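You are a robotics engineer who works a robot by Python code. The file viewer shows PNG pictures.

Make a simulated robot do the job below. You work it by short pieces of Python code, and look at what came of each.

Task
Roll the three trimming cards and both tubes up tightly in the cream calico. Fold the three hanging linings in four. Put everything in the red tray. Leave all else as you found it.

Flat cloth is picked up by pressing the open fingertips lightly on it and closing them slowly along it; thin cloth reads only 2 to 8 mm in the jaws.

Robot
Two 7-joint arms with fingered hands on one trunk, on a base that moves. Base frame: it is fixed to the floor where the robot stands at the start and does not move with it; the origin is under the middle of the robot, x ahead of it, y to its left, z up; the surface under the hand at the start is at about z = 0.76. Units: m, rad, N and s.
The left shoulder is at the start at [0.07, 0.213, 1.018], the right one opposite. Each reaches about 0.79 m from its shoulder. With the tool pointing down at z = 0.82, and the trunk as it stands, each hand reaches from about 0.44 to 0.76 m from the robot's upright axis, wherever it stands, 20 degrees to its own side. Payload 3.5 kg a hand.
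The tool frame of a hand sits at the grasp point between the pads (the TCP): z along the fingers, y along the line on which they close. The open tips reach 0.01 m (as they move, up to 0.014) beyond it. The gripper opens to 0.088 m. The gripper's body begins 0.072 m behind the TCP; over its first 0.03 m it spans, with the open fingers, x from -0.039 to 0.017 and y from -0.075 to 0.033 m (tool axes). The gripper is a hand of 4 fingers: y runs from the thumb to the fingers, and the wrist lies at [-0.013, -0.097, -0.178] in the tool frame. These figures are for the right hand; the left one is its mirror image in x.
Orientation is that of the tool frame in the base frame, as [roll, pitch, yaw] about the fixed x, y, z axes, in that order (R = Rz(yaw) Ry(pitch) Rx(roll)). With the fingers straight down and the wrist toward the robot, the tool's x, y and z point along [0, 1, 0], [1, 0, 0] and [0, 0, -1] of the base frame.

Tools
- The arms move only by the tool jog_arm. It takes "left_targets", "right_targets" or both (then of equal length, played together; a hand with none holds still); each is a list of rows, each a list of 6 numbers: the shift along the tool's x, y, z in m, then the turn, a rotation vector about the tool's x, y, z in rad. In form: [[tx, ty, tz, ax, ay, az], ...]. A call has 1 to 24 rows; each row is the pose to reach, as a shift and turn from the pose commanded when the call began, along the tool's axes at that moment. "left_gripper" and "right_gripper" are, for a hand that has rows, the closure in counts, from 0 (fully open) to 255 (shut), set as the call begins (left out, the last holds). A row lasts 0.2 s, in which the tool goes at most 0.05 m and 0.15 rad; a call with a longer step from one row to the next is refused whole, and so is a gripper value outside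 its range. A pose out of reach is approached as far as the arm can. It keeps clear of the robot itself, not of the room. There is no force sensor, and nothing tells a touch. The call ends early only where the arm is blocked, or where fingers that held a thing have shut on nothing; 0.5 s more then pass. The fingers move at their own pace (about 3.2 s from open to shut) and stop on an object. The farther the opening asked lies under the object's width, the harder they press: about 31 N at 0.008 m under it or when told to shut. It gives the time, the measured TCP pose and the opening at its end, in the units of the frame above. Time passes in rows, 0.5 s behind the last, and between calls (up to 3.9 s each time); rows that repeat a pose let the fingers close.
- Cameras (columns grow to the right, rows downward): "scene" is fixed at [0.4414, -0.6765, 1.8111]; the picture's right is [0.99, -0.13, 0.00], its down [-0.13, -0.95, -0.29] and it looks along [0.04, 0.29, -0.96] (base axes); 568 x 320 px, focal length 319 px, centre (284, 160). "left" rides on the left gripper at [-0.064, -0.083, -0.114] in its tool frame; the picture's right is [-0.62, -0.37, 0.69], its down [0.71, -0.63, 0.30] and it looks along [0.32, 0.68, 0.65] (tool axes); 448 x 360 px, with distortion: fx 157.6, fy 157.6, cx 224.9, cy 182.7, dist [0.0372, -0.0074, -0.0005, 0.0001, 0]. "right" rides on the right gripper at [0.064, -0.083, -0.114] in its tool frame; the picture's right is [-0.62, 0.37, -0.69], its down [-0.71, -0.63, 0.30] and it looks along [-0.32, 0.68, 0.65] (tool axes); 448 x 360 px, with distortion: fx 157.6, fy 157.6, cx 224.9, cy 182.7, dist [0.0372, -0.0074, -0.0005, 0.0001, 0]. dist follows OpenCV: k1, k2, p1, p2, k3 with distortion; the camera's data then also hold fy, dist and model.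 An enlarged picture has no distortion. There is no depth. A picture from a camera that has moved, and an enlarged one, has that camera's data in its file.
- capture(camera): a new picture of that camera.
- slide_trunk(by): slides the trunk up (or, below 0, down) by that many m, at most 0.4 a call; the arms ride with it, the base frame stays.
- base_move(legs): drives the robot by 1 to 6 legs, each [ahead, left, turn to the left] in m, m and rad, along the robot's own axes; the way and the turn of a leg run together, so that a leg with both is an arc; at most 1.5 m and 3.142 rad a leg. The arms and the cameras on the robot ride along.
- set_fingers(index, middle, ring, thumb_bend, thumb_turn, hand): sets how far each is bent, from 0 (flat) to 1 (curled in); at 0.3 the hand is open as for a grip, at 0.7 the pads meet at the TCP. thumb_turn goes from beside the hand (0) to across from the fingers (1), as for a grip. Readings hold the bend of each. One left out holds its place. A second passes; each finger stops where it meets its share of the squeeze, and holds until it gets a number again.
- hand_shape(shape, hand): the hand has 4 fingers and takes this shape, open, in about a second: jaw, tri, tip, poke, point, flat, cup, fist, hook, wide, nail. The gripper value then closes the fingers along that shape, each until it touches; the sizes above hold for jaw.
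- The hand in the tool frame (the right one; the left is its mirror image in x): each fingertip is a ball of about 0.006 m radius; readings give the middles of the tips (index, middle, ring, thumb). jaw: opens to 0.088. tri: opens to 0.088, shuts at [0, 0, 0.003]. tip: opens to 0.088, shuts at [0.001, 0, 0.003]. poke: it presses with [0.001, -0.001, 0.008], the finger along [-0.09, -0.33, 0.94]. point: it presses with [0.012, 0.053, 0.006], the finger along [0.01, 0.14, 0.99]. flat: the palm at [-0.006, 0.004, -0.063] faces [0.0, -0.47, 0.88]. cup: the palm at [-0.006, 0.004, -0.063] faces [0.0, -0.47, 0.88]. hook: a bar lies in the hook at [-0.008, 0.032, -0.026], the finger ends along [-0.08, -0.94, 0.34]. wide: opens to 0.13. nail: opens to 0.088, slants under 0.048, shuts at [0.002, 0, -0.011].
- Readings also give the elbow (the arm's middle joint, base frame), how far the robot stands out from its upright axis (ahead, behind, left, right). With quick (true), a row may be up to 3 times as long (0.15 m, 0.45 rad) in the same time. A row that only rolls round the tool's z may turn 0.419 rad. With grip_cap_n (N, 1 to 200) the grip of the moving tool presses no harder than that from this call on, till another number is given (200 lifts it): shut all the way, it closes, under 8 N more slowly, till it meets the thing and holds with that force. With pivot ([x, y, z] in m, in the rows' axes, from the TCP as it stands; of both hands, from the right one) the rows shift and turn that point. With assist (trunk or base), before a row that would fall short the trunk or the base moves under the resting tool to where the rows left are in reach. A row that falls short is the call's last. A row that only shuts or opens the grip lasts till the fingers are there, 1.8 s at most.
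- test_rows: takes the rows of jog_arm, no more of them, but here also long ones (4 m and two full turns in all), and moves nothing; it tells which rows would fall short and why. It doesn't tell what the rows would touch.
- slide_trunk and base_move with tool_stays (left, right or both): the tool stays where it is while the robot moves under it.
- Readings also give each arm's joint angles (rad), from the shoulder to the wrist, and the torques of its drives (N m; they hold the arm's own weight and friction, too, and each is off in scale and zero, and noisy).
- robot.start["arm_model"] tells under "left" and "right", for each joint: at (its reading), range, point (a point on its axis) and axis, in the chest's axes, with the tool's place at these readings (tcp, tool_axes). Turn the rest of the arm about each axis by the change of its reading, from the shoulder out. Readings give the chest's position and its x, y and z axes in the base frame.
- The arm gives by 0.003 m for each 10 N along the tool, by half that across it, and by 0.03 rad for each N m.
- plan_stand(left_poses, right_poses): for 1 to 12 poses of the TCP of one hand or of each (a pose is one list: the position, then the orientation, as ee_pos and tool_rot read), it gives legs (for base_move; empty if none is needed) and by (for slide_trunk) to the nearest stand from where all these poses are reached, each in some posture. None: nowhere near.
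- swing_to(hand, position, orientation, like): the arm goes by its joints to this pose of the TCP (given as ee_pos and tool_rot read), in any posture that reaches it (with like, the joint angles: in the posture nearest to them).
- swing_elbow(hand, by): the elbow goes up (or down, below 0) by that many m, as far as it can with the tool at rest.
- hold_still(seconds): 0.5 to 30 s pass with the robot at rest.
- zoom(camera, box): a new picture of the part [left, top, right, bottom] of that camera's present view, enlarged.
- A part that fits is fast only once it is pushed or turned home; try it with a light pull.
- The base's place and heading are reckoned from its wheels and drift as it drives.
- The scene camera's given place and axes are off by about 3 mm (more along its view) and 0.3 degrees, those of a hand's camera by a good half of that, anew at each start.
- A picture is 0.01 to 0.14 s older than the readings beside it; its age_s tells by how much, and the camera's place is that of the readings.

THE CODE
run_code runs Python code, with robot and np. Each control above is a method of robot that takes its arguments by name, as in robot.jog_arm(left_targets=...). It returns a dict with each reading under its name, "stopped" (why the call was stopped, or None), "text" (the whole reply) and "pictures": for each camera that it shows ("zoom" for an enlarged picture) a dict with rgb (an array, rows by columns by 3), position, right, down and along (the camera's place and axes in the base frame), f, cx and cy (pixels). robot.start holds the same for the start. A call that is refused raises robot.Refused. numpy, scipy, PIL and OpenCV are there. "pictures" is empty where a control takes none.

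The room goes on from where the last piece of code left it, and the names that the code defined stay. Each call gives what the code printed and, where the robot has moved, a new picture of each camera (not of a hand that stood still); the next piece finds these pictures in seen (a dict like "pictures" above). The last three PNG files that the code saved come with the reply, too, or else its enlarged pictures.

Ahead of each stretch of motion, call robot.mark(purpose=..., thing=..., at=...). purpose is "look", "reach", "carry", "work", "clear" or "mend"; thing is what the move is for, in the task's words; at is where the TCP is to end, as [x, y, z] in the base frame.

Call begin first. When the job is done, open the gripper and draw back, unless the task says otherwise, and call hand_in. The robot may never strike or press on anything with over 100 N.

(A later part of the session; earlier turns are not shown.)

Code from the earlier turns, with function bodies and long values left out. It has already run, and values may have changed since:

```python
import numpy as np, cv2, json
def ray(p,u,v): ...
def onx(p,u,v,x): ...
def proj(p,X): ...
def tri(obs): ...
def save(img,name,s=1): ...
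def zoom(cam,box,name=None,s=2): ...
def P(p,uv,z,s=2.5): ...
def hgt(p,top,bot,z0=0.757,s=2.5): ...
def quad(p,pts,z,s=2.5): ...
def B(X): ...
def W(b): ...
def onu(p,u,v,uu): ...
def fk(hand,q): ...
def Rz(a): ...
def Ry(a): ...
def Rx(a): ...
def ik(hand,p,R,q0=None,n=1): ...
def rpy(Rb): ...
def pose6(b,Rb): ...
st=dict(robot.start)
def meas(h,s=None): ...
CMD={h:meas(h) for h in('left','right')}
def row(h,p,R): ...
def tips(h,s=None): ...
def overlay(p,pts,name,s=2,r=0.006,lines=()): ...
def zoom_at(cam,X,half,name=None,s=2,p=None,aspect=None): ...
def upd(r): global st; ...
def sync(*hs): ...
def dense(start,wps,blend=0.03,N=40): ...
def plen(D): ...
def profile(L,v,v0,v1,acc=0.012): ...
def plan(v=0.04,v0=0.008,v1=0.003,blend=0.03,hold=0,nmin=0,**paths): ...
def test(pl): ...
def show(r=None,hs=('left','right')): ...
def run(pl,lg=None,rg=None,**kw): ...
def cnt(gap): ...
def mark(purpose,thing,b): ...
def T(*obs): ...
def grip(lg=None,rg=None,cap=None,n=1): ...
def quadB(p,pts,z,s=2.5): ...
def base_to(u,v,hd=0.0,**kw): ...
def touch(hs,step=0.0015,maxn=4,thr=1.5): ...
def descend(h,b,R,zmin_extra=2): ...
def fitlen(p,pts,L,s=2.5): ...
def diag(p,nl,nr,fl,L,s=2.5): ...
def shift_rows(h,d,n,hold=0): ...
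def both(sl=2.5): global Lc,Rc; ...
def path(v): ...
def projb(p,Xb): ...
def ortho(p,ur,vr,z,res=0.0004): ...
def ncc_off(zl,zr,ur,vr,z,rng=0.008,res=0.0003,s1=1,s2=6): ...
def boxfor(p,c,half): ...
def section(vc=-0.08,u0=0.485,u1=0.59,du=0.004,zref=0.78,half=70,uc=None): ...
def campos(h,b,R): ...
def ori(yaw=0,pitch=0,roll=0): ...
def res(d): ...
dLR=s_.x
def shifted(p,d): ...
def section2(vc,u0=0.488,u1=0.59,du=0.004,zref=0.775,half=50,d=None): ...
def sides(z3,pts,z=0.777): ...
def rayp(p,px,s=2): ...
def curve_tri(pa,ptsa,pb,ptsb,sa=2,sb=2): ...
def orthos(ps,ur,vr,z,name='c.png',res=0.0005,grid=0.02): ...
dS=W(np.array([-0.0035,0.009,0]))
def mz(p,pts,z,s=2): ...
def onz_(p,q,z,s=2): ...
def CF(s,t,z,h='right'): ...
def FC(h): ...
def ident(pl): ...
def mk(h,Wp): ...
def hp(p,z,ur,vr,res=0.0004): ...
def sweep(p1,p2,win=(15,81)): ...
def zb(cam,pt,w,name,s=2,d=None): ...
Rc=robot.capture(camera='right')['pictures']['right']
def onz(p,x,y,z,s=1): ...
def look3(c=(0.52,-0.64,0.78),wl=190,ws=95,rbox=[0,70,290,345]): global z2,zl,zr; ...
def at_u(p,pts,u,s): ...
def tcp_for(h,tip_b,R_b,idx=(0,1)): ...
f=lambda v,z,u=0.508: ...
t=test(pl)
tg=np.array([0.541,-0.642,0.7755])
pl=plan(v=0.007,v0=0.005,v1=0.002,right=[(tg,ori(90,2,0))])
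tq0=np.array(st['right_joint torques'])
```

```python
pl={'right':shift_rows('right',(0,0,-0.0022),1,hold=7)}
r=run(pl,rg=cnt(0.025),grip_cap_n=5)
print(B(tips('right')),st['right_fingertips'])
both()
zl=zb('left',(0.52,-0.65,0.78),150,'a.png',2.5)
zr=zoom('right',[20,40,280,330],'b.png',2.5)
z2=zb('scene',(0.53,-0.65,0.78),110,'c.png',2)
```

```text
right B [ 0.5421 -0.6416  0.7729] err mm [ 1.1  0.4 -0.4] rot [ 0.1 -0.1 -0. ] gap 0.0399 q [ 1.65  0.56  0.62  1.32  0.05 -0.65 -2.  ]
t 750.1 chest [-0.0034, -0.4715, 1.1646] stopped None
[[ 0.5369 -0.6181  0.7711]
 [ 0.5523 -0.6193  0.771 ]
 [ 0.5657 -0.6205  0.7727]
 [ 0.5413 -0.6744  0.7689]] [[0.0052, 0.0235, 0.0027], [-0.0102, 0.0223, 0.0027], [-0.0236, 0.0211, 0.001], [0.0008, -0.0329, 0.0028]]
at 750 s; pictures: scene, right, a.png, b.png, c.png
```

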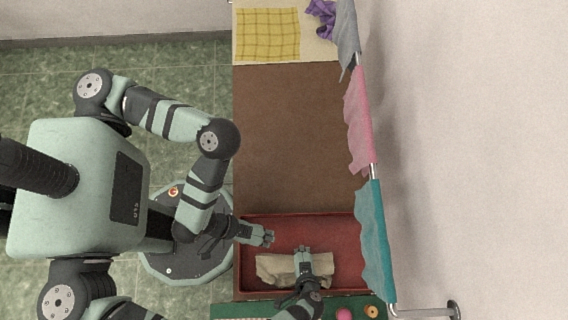

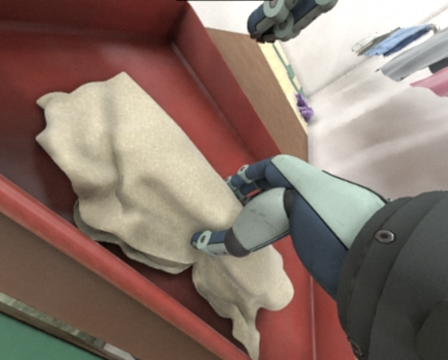

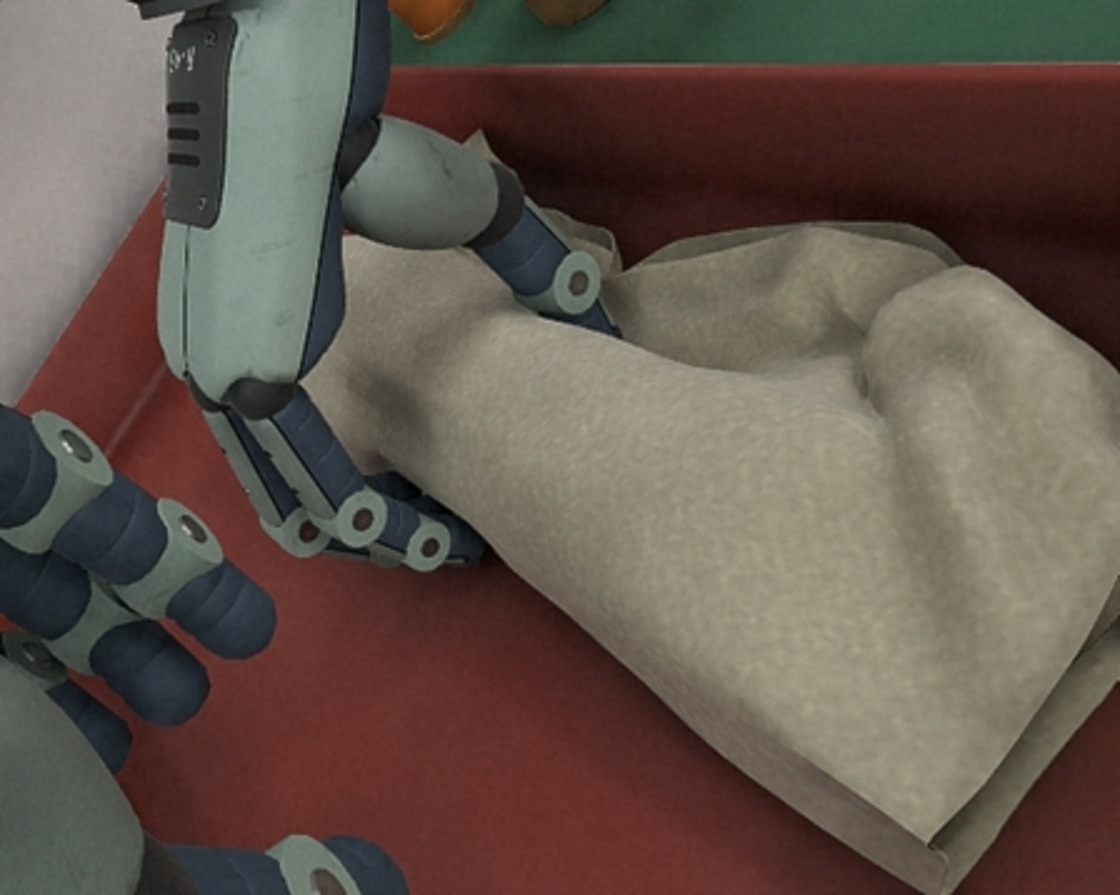

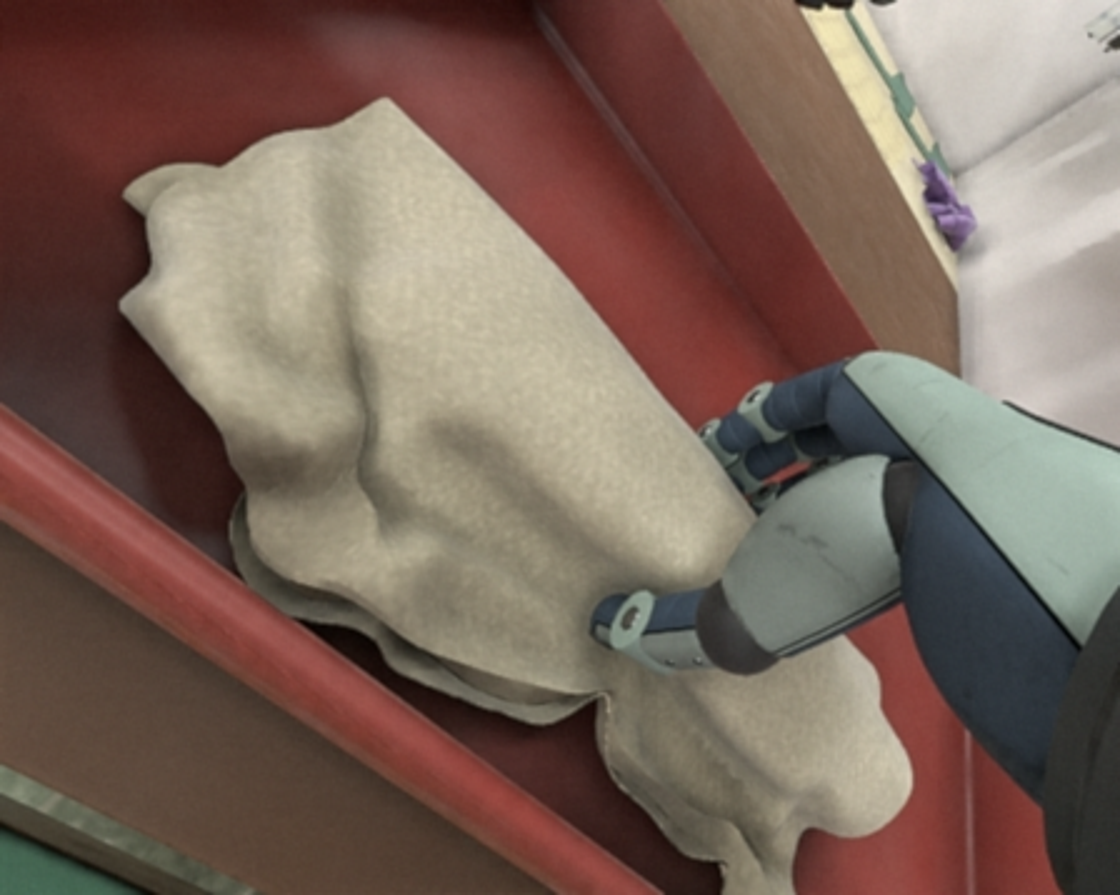

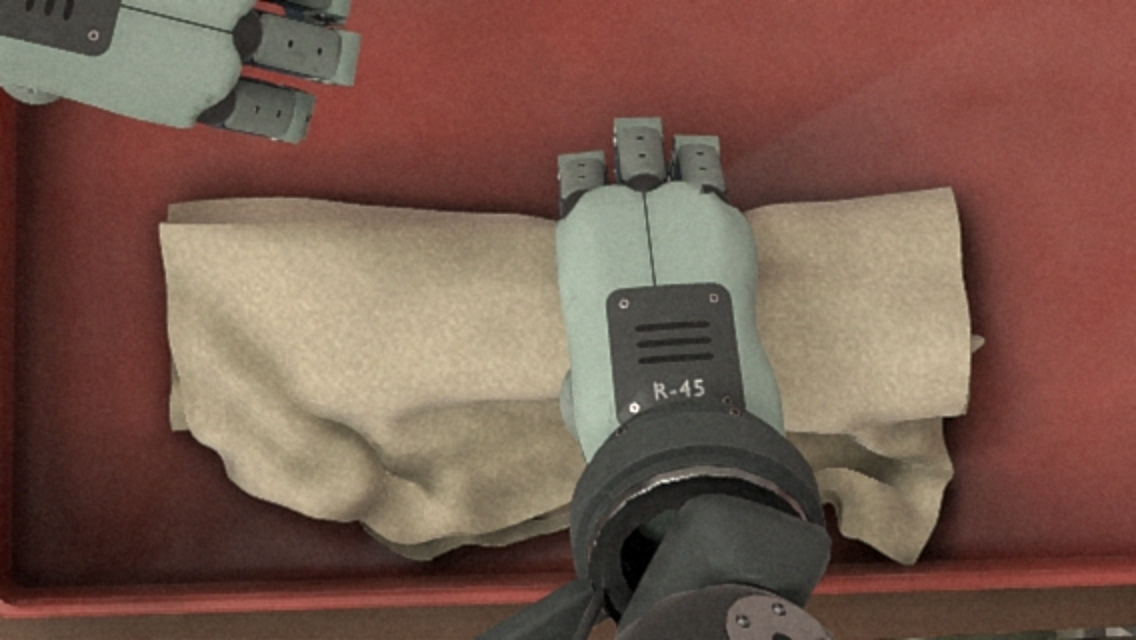

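```python
p=B(CMD['right'][0])
tg=np.array([0.541,-0.598,0.812])
mark('work','calico roll: bring the loose end underneath',tg)
pl=plan(v=0.012,v0=0.003,v1=0.004,blend=0.01,right=[(p+[0,0.002,0.014],ori(90,4,0)),(tg,ori(90,22,0))])
t=test(pl)
if 'every row' in t['text']: r=run(pl)
print(B(tips('right')),st['right_fingertips'])
both()
zl=zb('left',(0.52,-0.61,0.79),150,'a.png',2.5)
zr=zoom('right',[20,40,280,330],'b.png',2.5)
z2=zb('scene',(0.53,-0.63,0.78),110,'c.png',2)
```

```text
10 rows: every row is in reach
right B [ 0.5412 -0.5983  0.8125] err mm [ 0.2 -0.3  0.5] rot [-0.  -0.2 -0.2] gap 0.0394 q [ 1.53  0.67  0.81  1.3  -0.15 -0.81 -1.95]
t 752.5 chest [-0.0035, -0.4716, 1.1646] stopped None
[[ 0.536  -0.5754  0.8188]
 [ 0.5514 -0.5766  0.8184]
 [ 0.5635 -0.5799  0.8193]
 [ 0.5403 -0.6277  0.7976]] [[0.0052, 0.0235, 0.0027], [-0.0102, 0.0223, 0.0027], [-0.0223, 0.0196, 0.0006], [0.0008, -0.0329, 0.0028]]
at 753 s; pictures: scene, right, a.png, b.png, c.png
```

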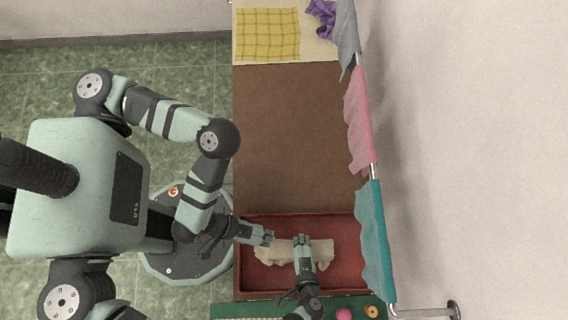

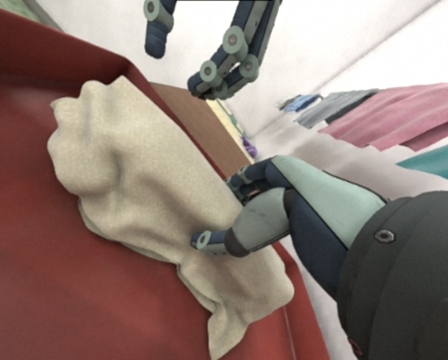

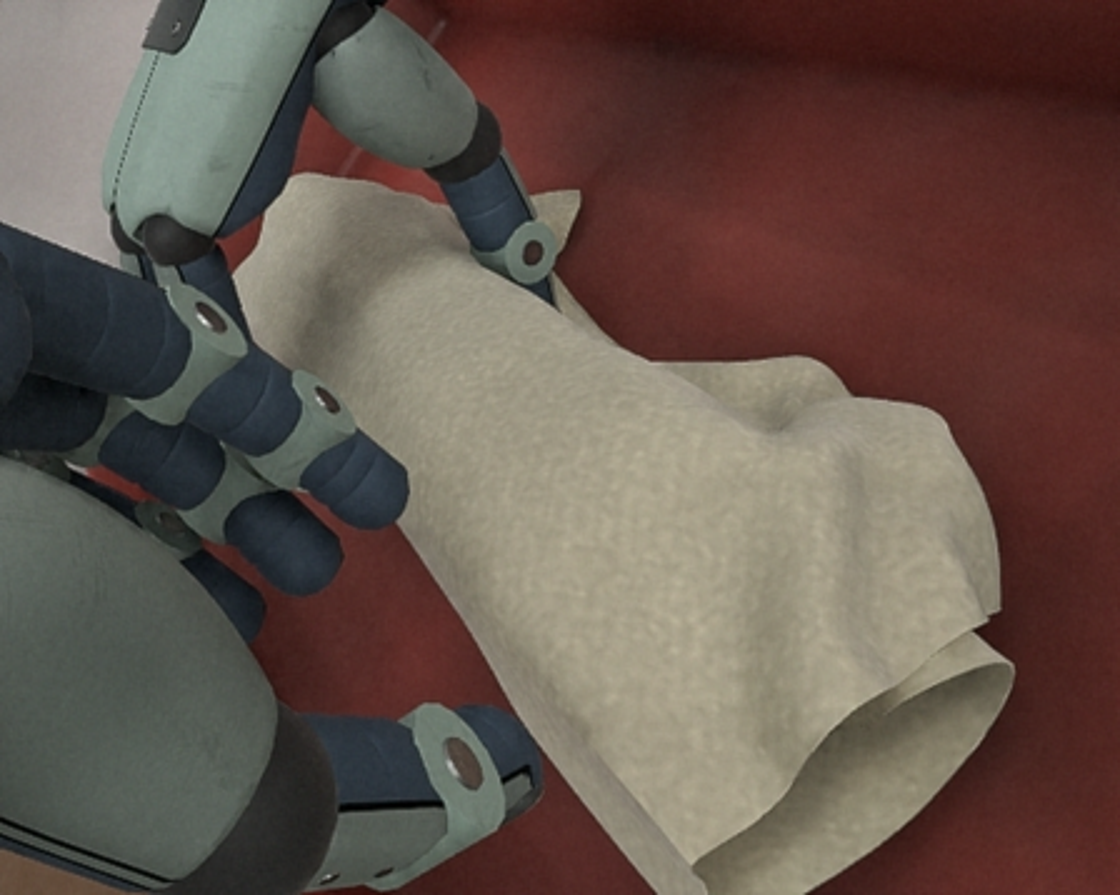

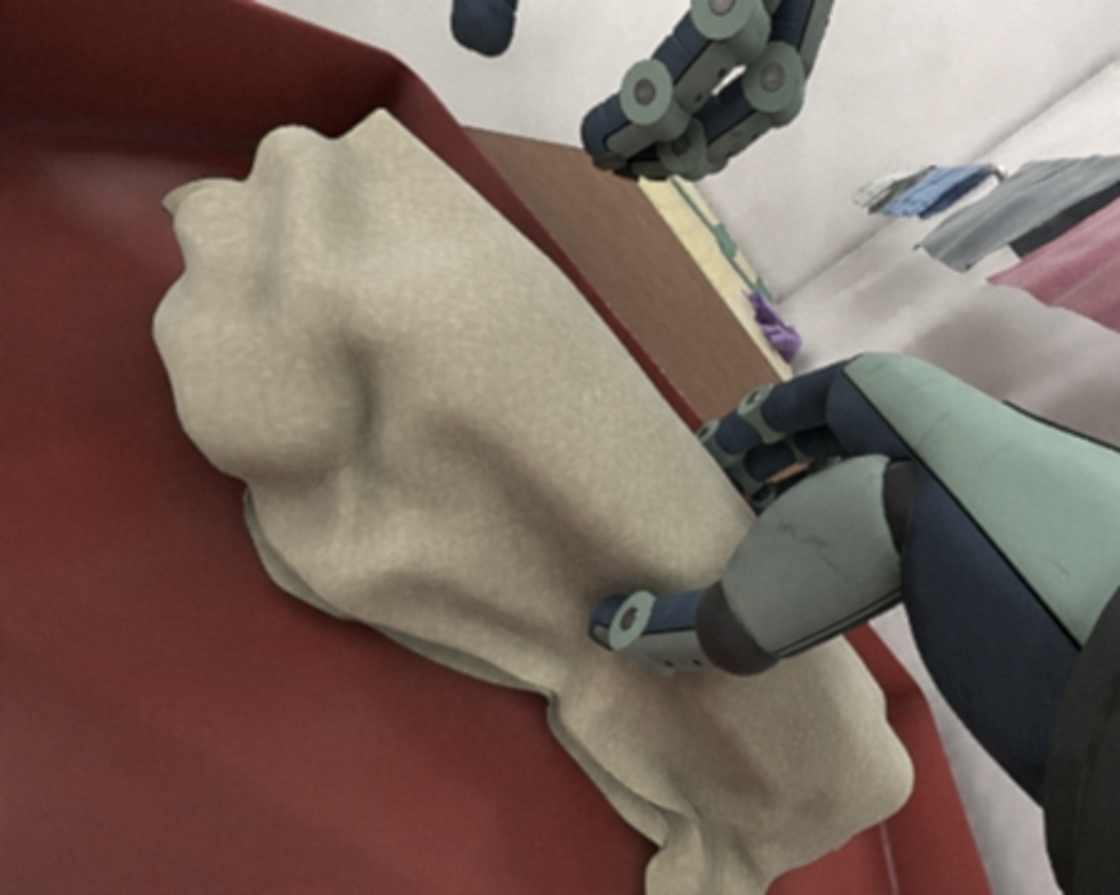

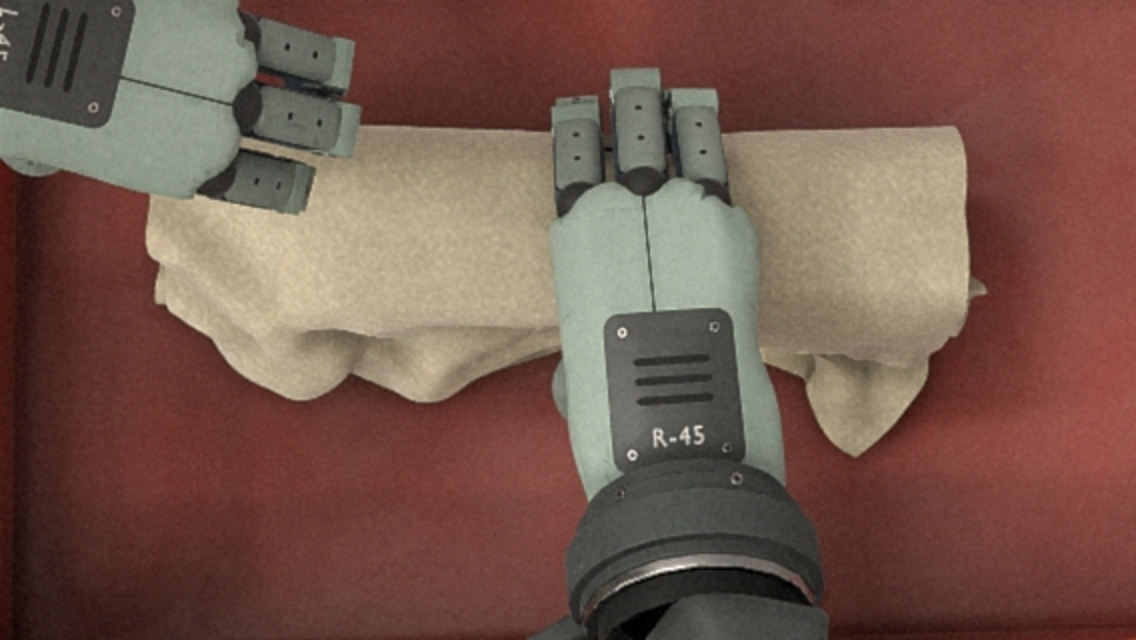

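```python
z2S=shifted(z2,dS);zlS=shifted(zl,dLR)
print('far corner',T((z2S,857,456,2),(zlS,580,190,2.5)),T((z2S,857,456,2),(Rc,212*2.5,360*2.5,2.5)))
hemr=[(153,325),(175,400),(200,455),(245,482),(247,520),(272,582),(350,620),(450,670),(550,697)]
curve_tri(z2S,[(215,340),(260,385),(305,401),(352,376),(390,394),(430,402),(480,380),(550,352)],zr,hemr,2,2.5)
print()
curve_tri(zlS,[(660,361),(740,358),(805,356),(850,395),(930,408),(975,470),(1000,560)],zr,hemr,2.5,2.5)
zr2=zoom('right',[150,230,270,360],'b.png',2.5)
zr3=zoom('right',[60,170,200,290],'a.png',2.5)
```

```text
far corner (array([ 0.6121, -0.6728,  0.7686]), array([0.002, 0.002])) (array([ 0.6133, -0.6711,  0.7609]), array([0.0001, 0.0001]))
(215, 340) [ 0.422 -0.629  0.779] 2.9 [153. 325.]
(260, 385) [ 0.436 -0.642  0.792] 0.1 [161. 353.]
(305, 401) [ 0.449 -0.647  0.788] 0.1 [191. 435.]
(352, 376) [ 0.463 -0.641  0.771] 0.0 [247. 511.]
(390, 394) [ 0.474 -0.647  0.768] 0.0 [267. 569.]
(430, 402) [ 0.486 -0.649  0.773] 0.2 [320. 606.]
(480, 380) [ 0.501 -0.644  0.768] 0.2 [384. 637.]
(550, 352) [ 0.523 -0.637  0.762] 0.1 [456. 672.]

(660, 361) [ 0.532 -0.639  0.774] 0.2 [507. 685.]
(740, 358) [ 0.508 -0.647  0.776] 0.1 [419. 654.]
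(805, 356) [ 0.489 -0.652  0.779] 0.1 [339. 615.]
(850, 395) [ 0.48  -0.65   0.773] 0.0 [291. 591.]
(930, 408) [ 0.444 -0.649  0.796] 0.0 [173. 393.]
(975, 470) [ 0.431 -0.643  0.795] 2.2 [153. 325.]
(1000, 560) [ 0.427 -0.634  0.784] 1.8 [153. 325.]
at 753 s; pictures: b.png, a.png
```

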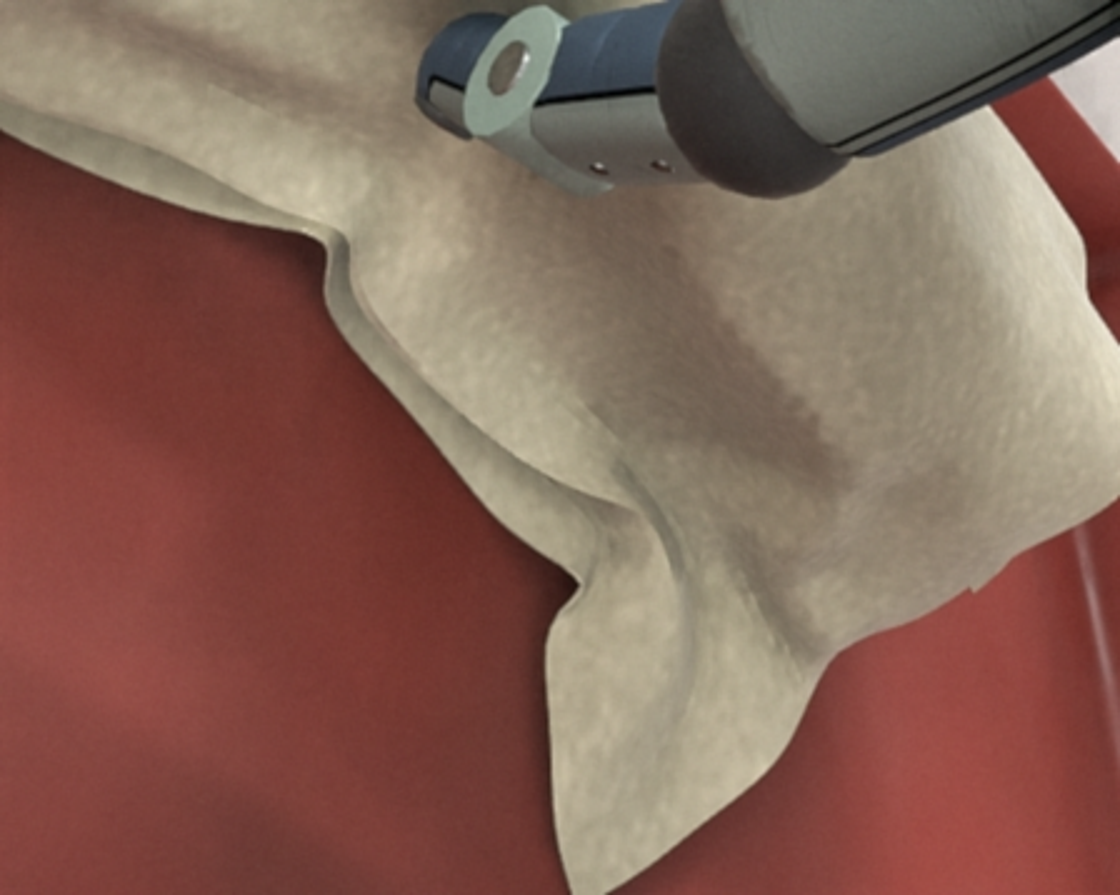

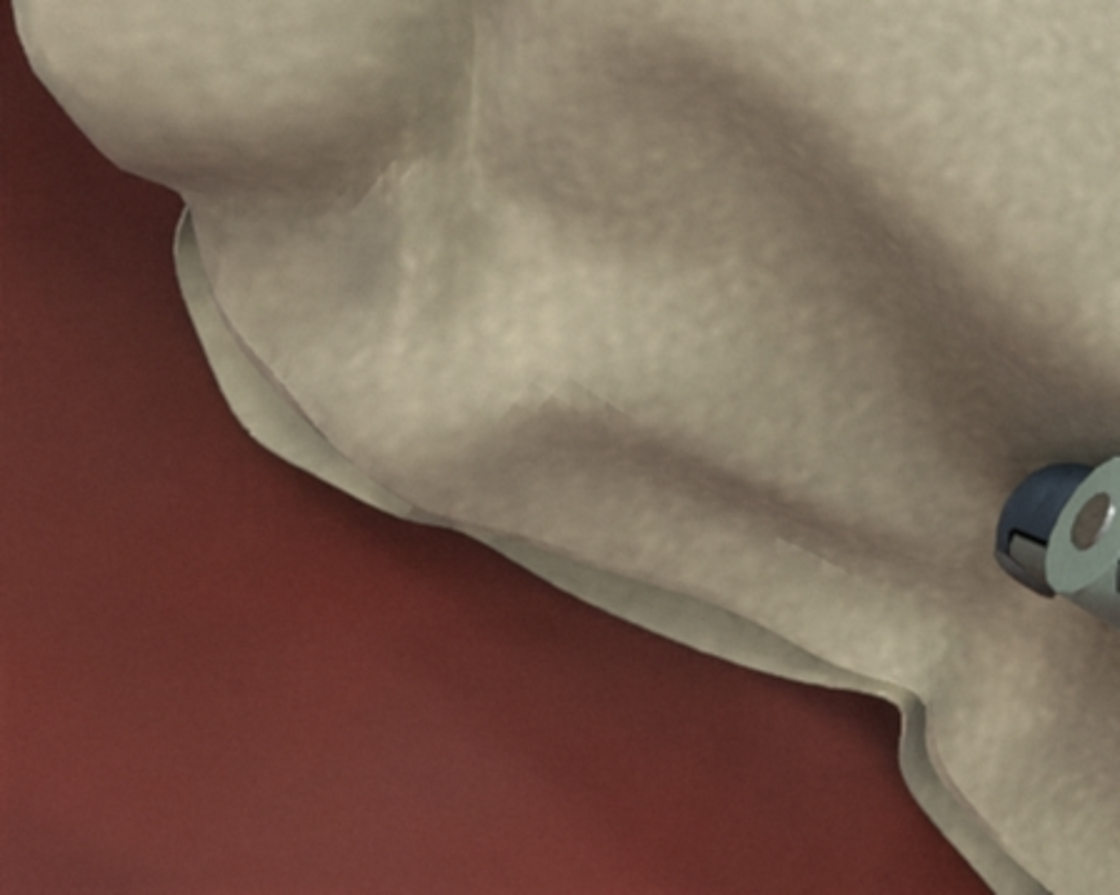

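```python
tg=np.array([0.541,-0.572,0.830])
mark('work','calico roll: bring the loose end underneath',tg)
pl=plan(v=0.016,v0=0.006,v1=0.004,blend=0.01,right=[(tg,ori(90,38,0))],left=[((0.425,-0.545,0.89),ori(-15,15,0)),((0.42,-0.50,0.895),ori(-15,15,0))])
t=test(pl)
if 'every row' in t['text']: r=run(pl)
print(B(tips('right')),st['right_fingertips'])
both()
zl=zb('left',(0.52,-0.60,0.80),130,'a.png',2.5)
zr=zoom('right',[20,40,300,360],'b.png',2.5)
z2=zb('scene',(0.53,-0.61,0.78),110,'c.png',2)
```

```text
7 rows: every row is in reach
right B [ 0.5415 -0.5725  0.8295] err mm [ 0.5 -0.5 -0.5] rot [ 0.1 -0.1 -0.1] gap 0.0394 q [ 1.3   0.69  1.04  1.18 -0.33 -0.97 -1.88]
left B [ 0.4206 -0.4999  0.8951] err mm [0.6 0.1 0.1] rot [ 0.   0.1 -0. ] gap 0.027 q [ 2.07 -0.36  0.94  2.26  1.31  0.78  0.88]
t 754.4 chest [-0.0037, -0.4714, 1.1646] stopped None
[[ 0.5363 -0.5524  0.8419]
 [ 0.5517 -0.5533  0.8411]
 [ 0.5638 -0.5568  0.8411]
 [ 0.541  -0.5971  0.8072]] [[0.0052, 0.0235, 0.0027], [-0.0102, 0.0223, 0.0027], [-0.0223, 0.0196, 0.0006], [0.0005, -0.0331, 0.0024]]
at 755 s; pictures: scene, right, left, a.png, b.png, c.png
```

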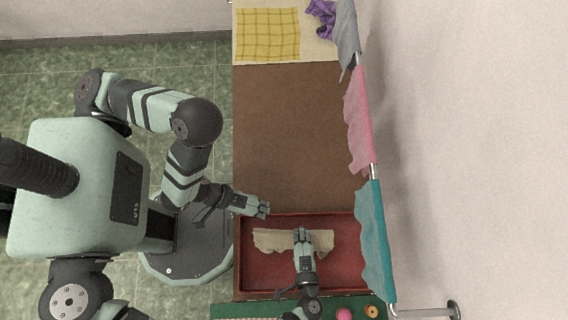

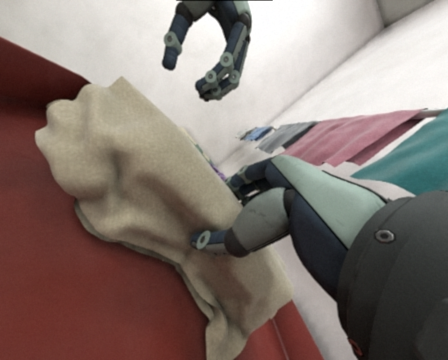

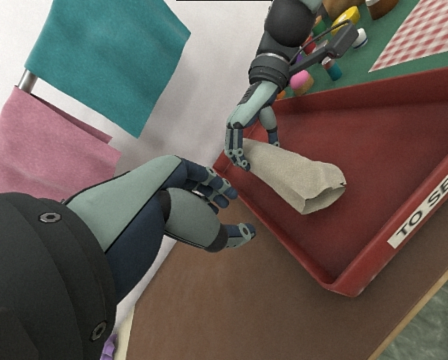

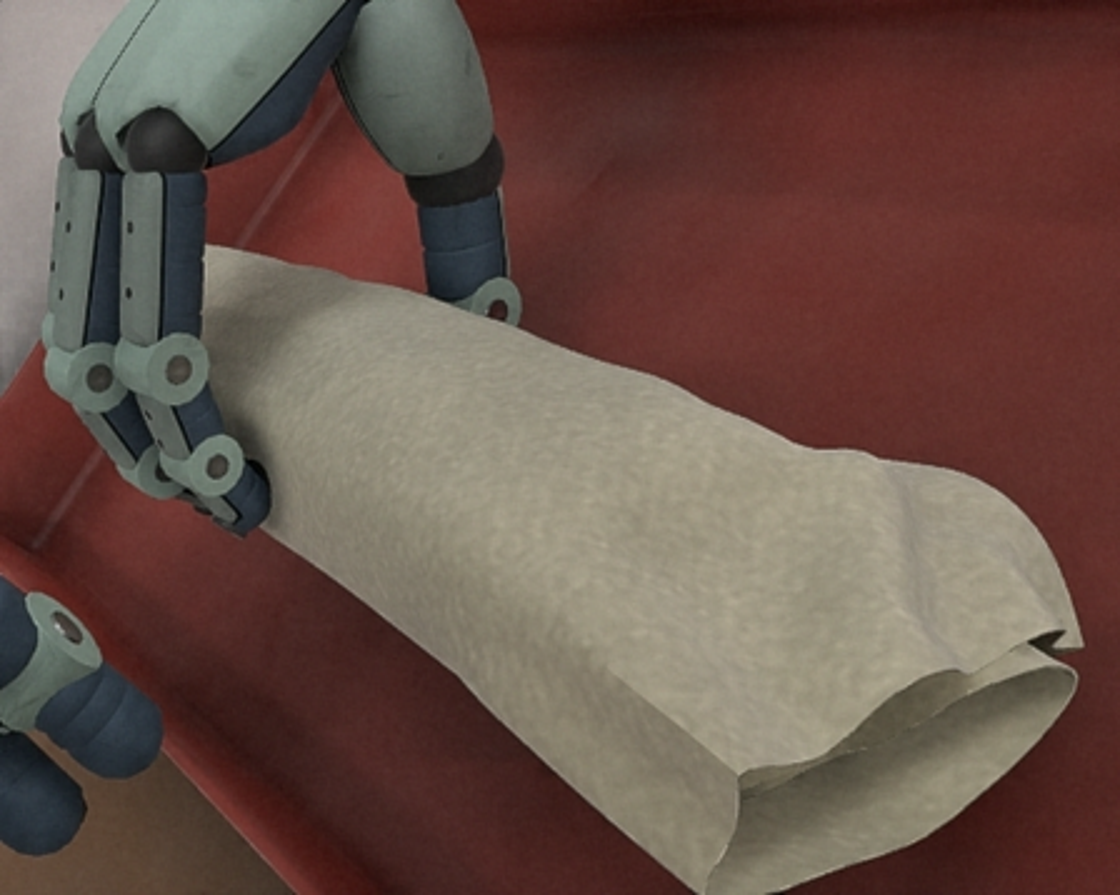

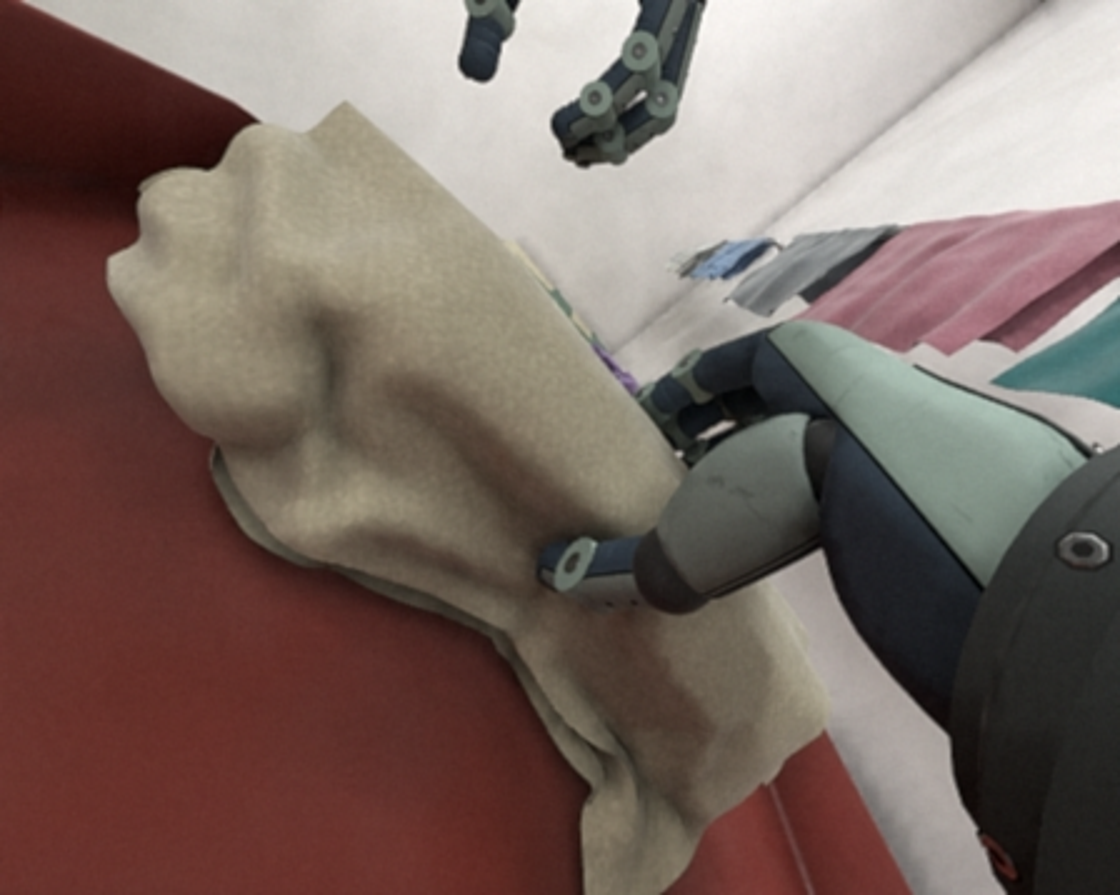

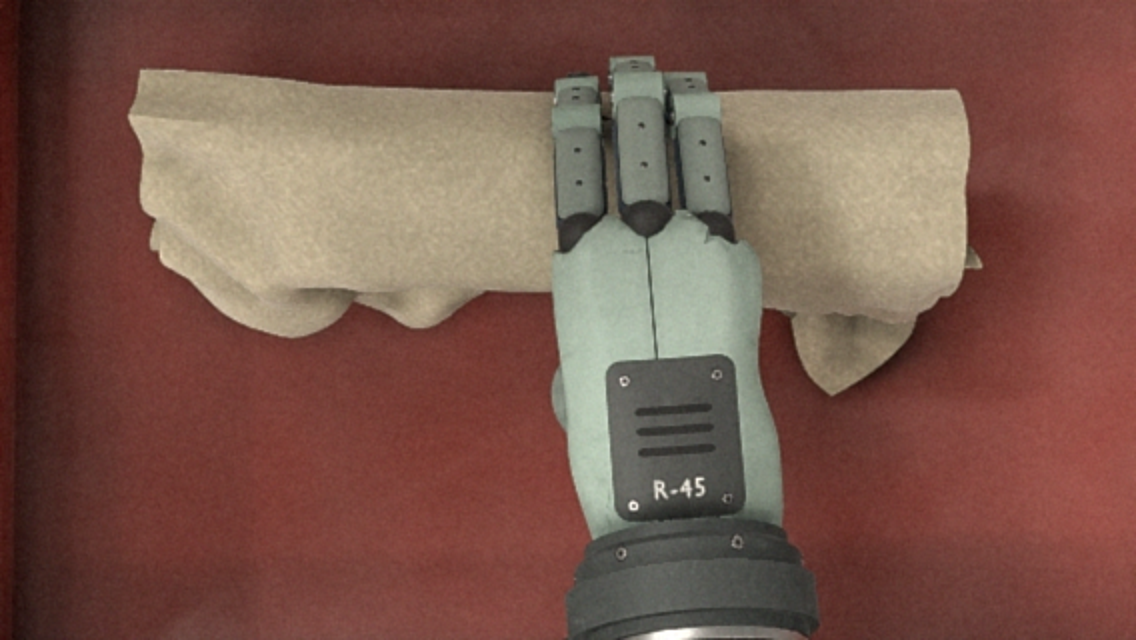

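```python
p=B(CMD['right'][0])
pl=plan(v=0.010,v0=0.004,v1=0.005,blend=0.005,right=[(p+[0,0,-0.011],ori(90,38,0)),(p+[0,-0.028,-0.023],ori(90,36,0))])
r=run(pl)
print(B(tips('right')),st['right_fingertips'])
both()
zl=zb('left',(0.52,-0.60,0.79),130,'a.png',2.5)
zr=zoom('right',[20,40,300,360],'b.png',2.5)
z2=zb('scene',(0.53,-0.61,0.78),110,'c.png',2)
```

```text
right B [ 0.5416 -0.6007  0.8066] err mm [ 0.6 -0.7 -0.4] rot [ 0.   0.1 -0.1] gap 0.0394 q [ 1.26  0.69  1.03  1.08 -0.35 -1.04 -1.89]
t 755.9 chest [-0.0036, -0.4716, 1.1647] stopped None
[[ 0.5364 -0.5801  0.8182]
 [ 0.5518 -0.5811  0.8175]
 [ 0.5639 -0.5846  0.8176]
 [ 0.541  -0.6261  0.7852]] [[0.0052, 0.0235, 0.0027], [-0.0102, 0.0223, 0.0027], [-0.0223, 0.0196, 0.0006], [0.0005, -0.0331, 0.0024]]
at 756 s; pictures: scene, right, a.png, b.png, c.png
```

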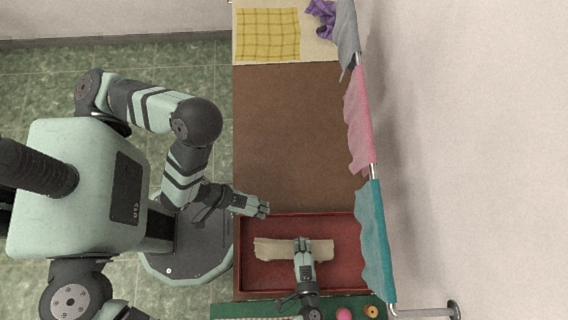

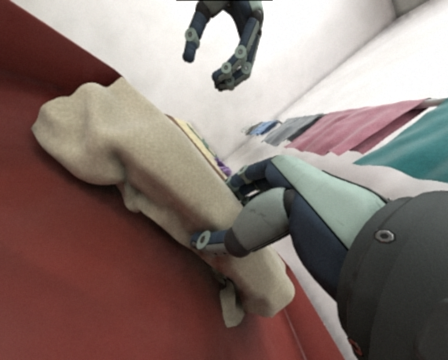

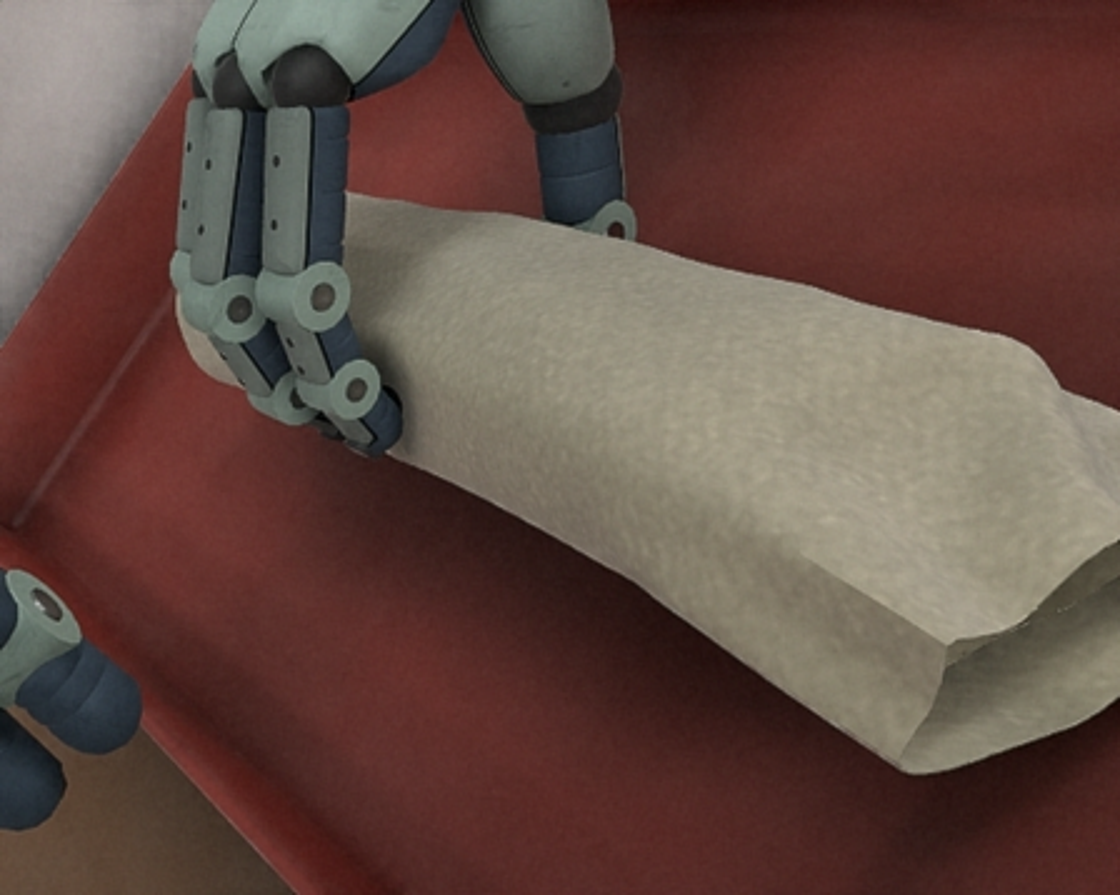

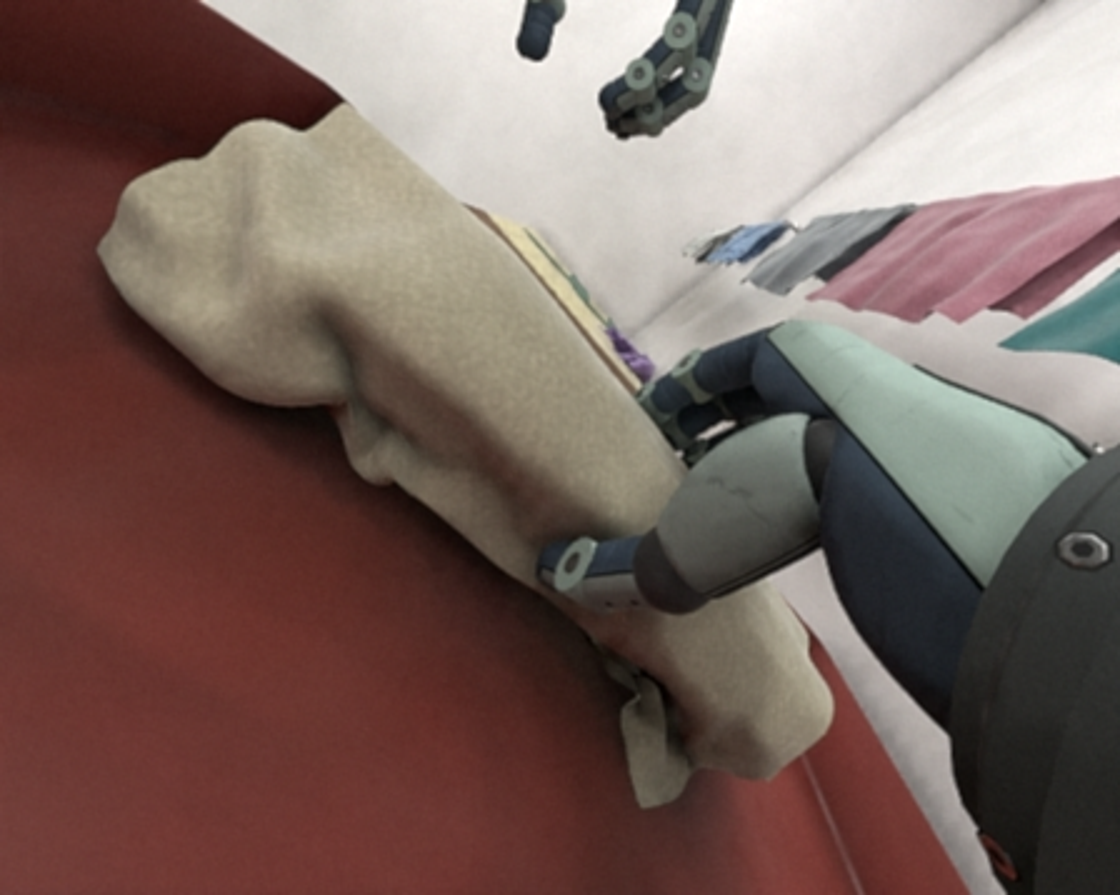

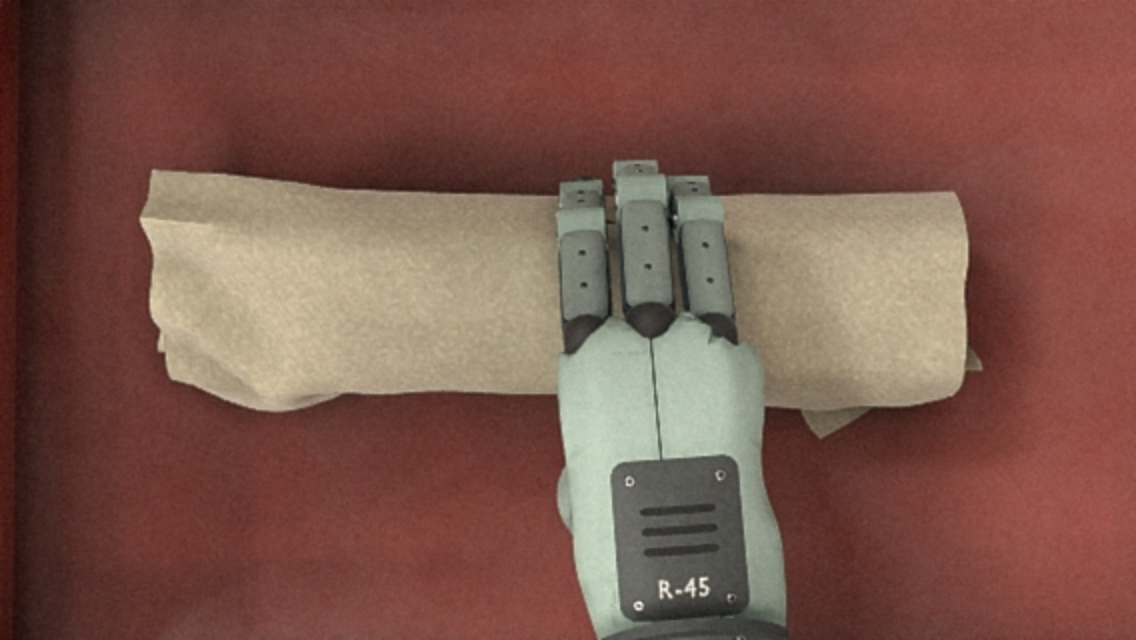

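```python
tg=np.array([0.541,-0.660,0.7775])
mark('carry','calico roll: set it down on its end in the tray',tg)
pl=plan(v=0.014,v0=0.006,v1=0.003,blend=0.01,right=[((0.541,-0.624,0.795),ori(90,30,0)),((0.541,-0.647,0.784),ori(90,16,0)),(tg,ori(90,3,0))])
t=test(pl)
tq0=np.array(st['right_joint torques'])
if 'every row' in t['text']: r=run(pl)
print(B(tips('right')),st['right_fingertips'])
both()
zl=zb('left',(0.50,-0.66,0.78),110,'a.png',2.5)
zr=zoom('right',[20,40,300,360],'b.png',2.5)
z2=zb('scene',(0.53,-0.66,0.78),110,'c.png',2)
```

```text
14 rows: every row is in reach
right B [ 0.5416 -0.6603  0.7773] err mm [ 0.6 -0.3 -0.2] rot [0.2 0.2 0.1] gap 0.0394 q [ 1.66  0.59  0.57  1.3  -0.   -0.7  -1.99]
t 759.3 chest [-0.0035, -0.4712, 1.1656] stopped None
[[ 0.5363 -0.6366  0.7759]
 [ 0.5517 -0.6378  0.7758]
 [ 0.5638 -0.6406  0.7777]
 [ 0.5406 -0.6919  0.7745]] [[0.0052, 0.0235, 0.0027], [-0.0102, 0.0223, 0.0027], [-0.0223, 0.0196, 0.0006], [0.001, -0.0317, 0.001]]
at 759 s; pictures: scene, right, a.png, b.png, c.png
```

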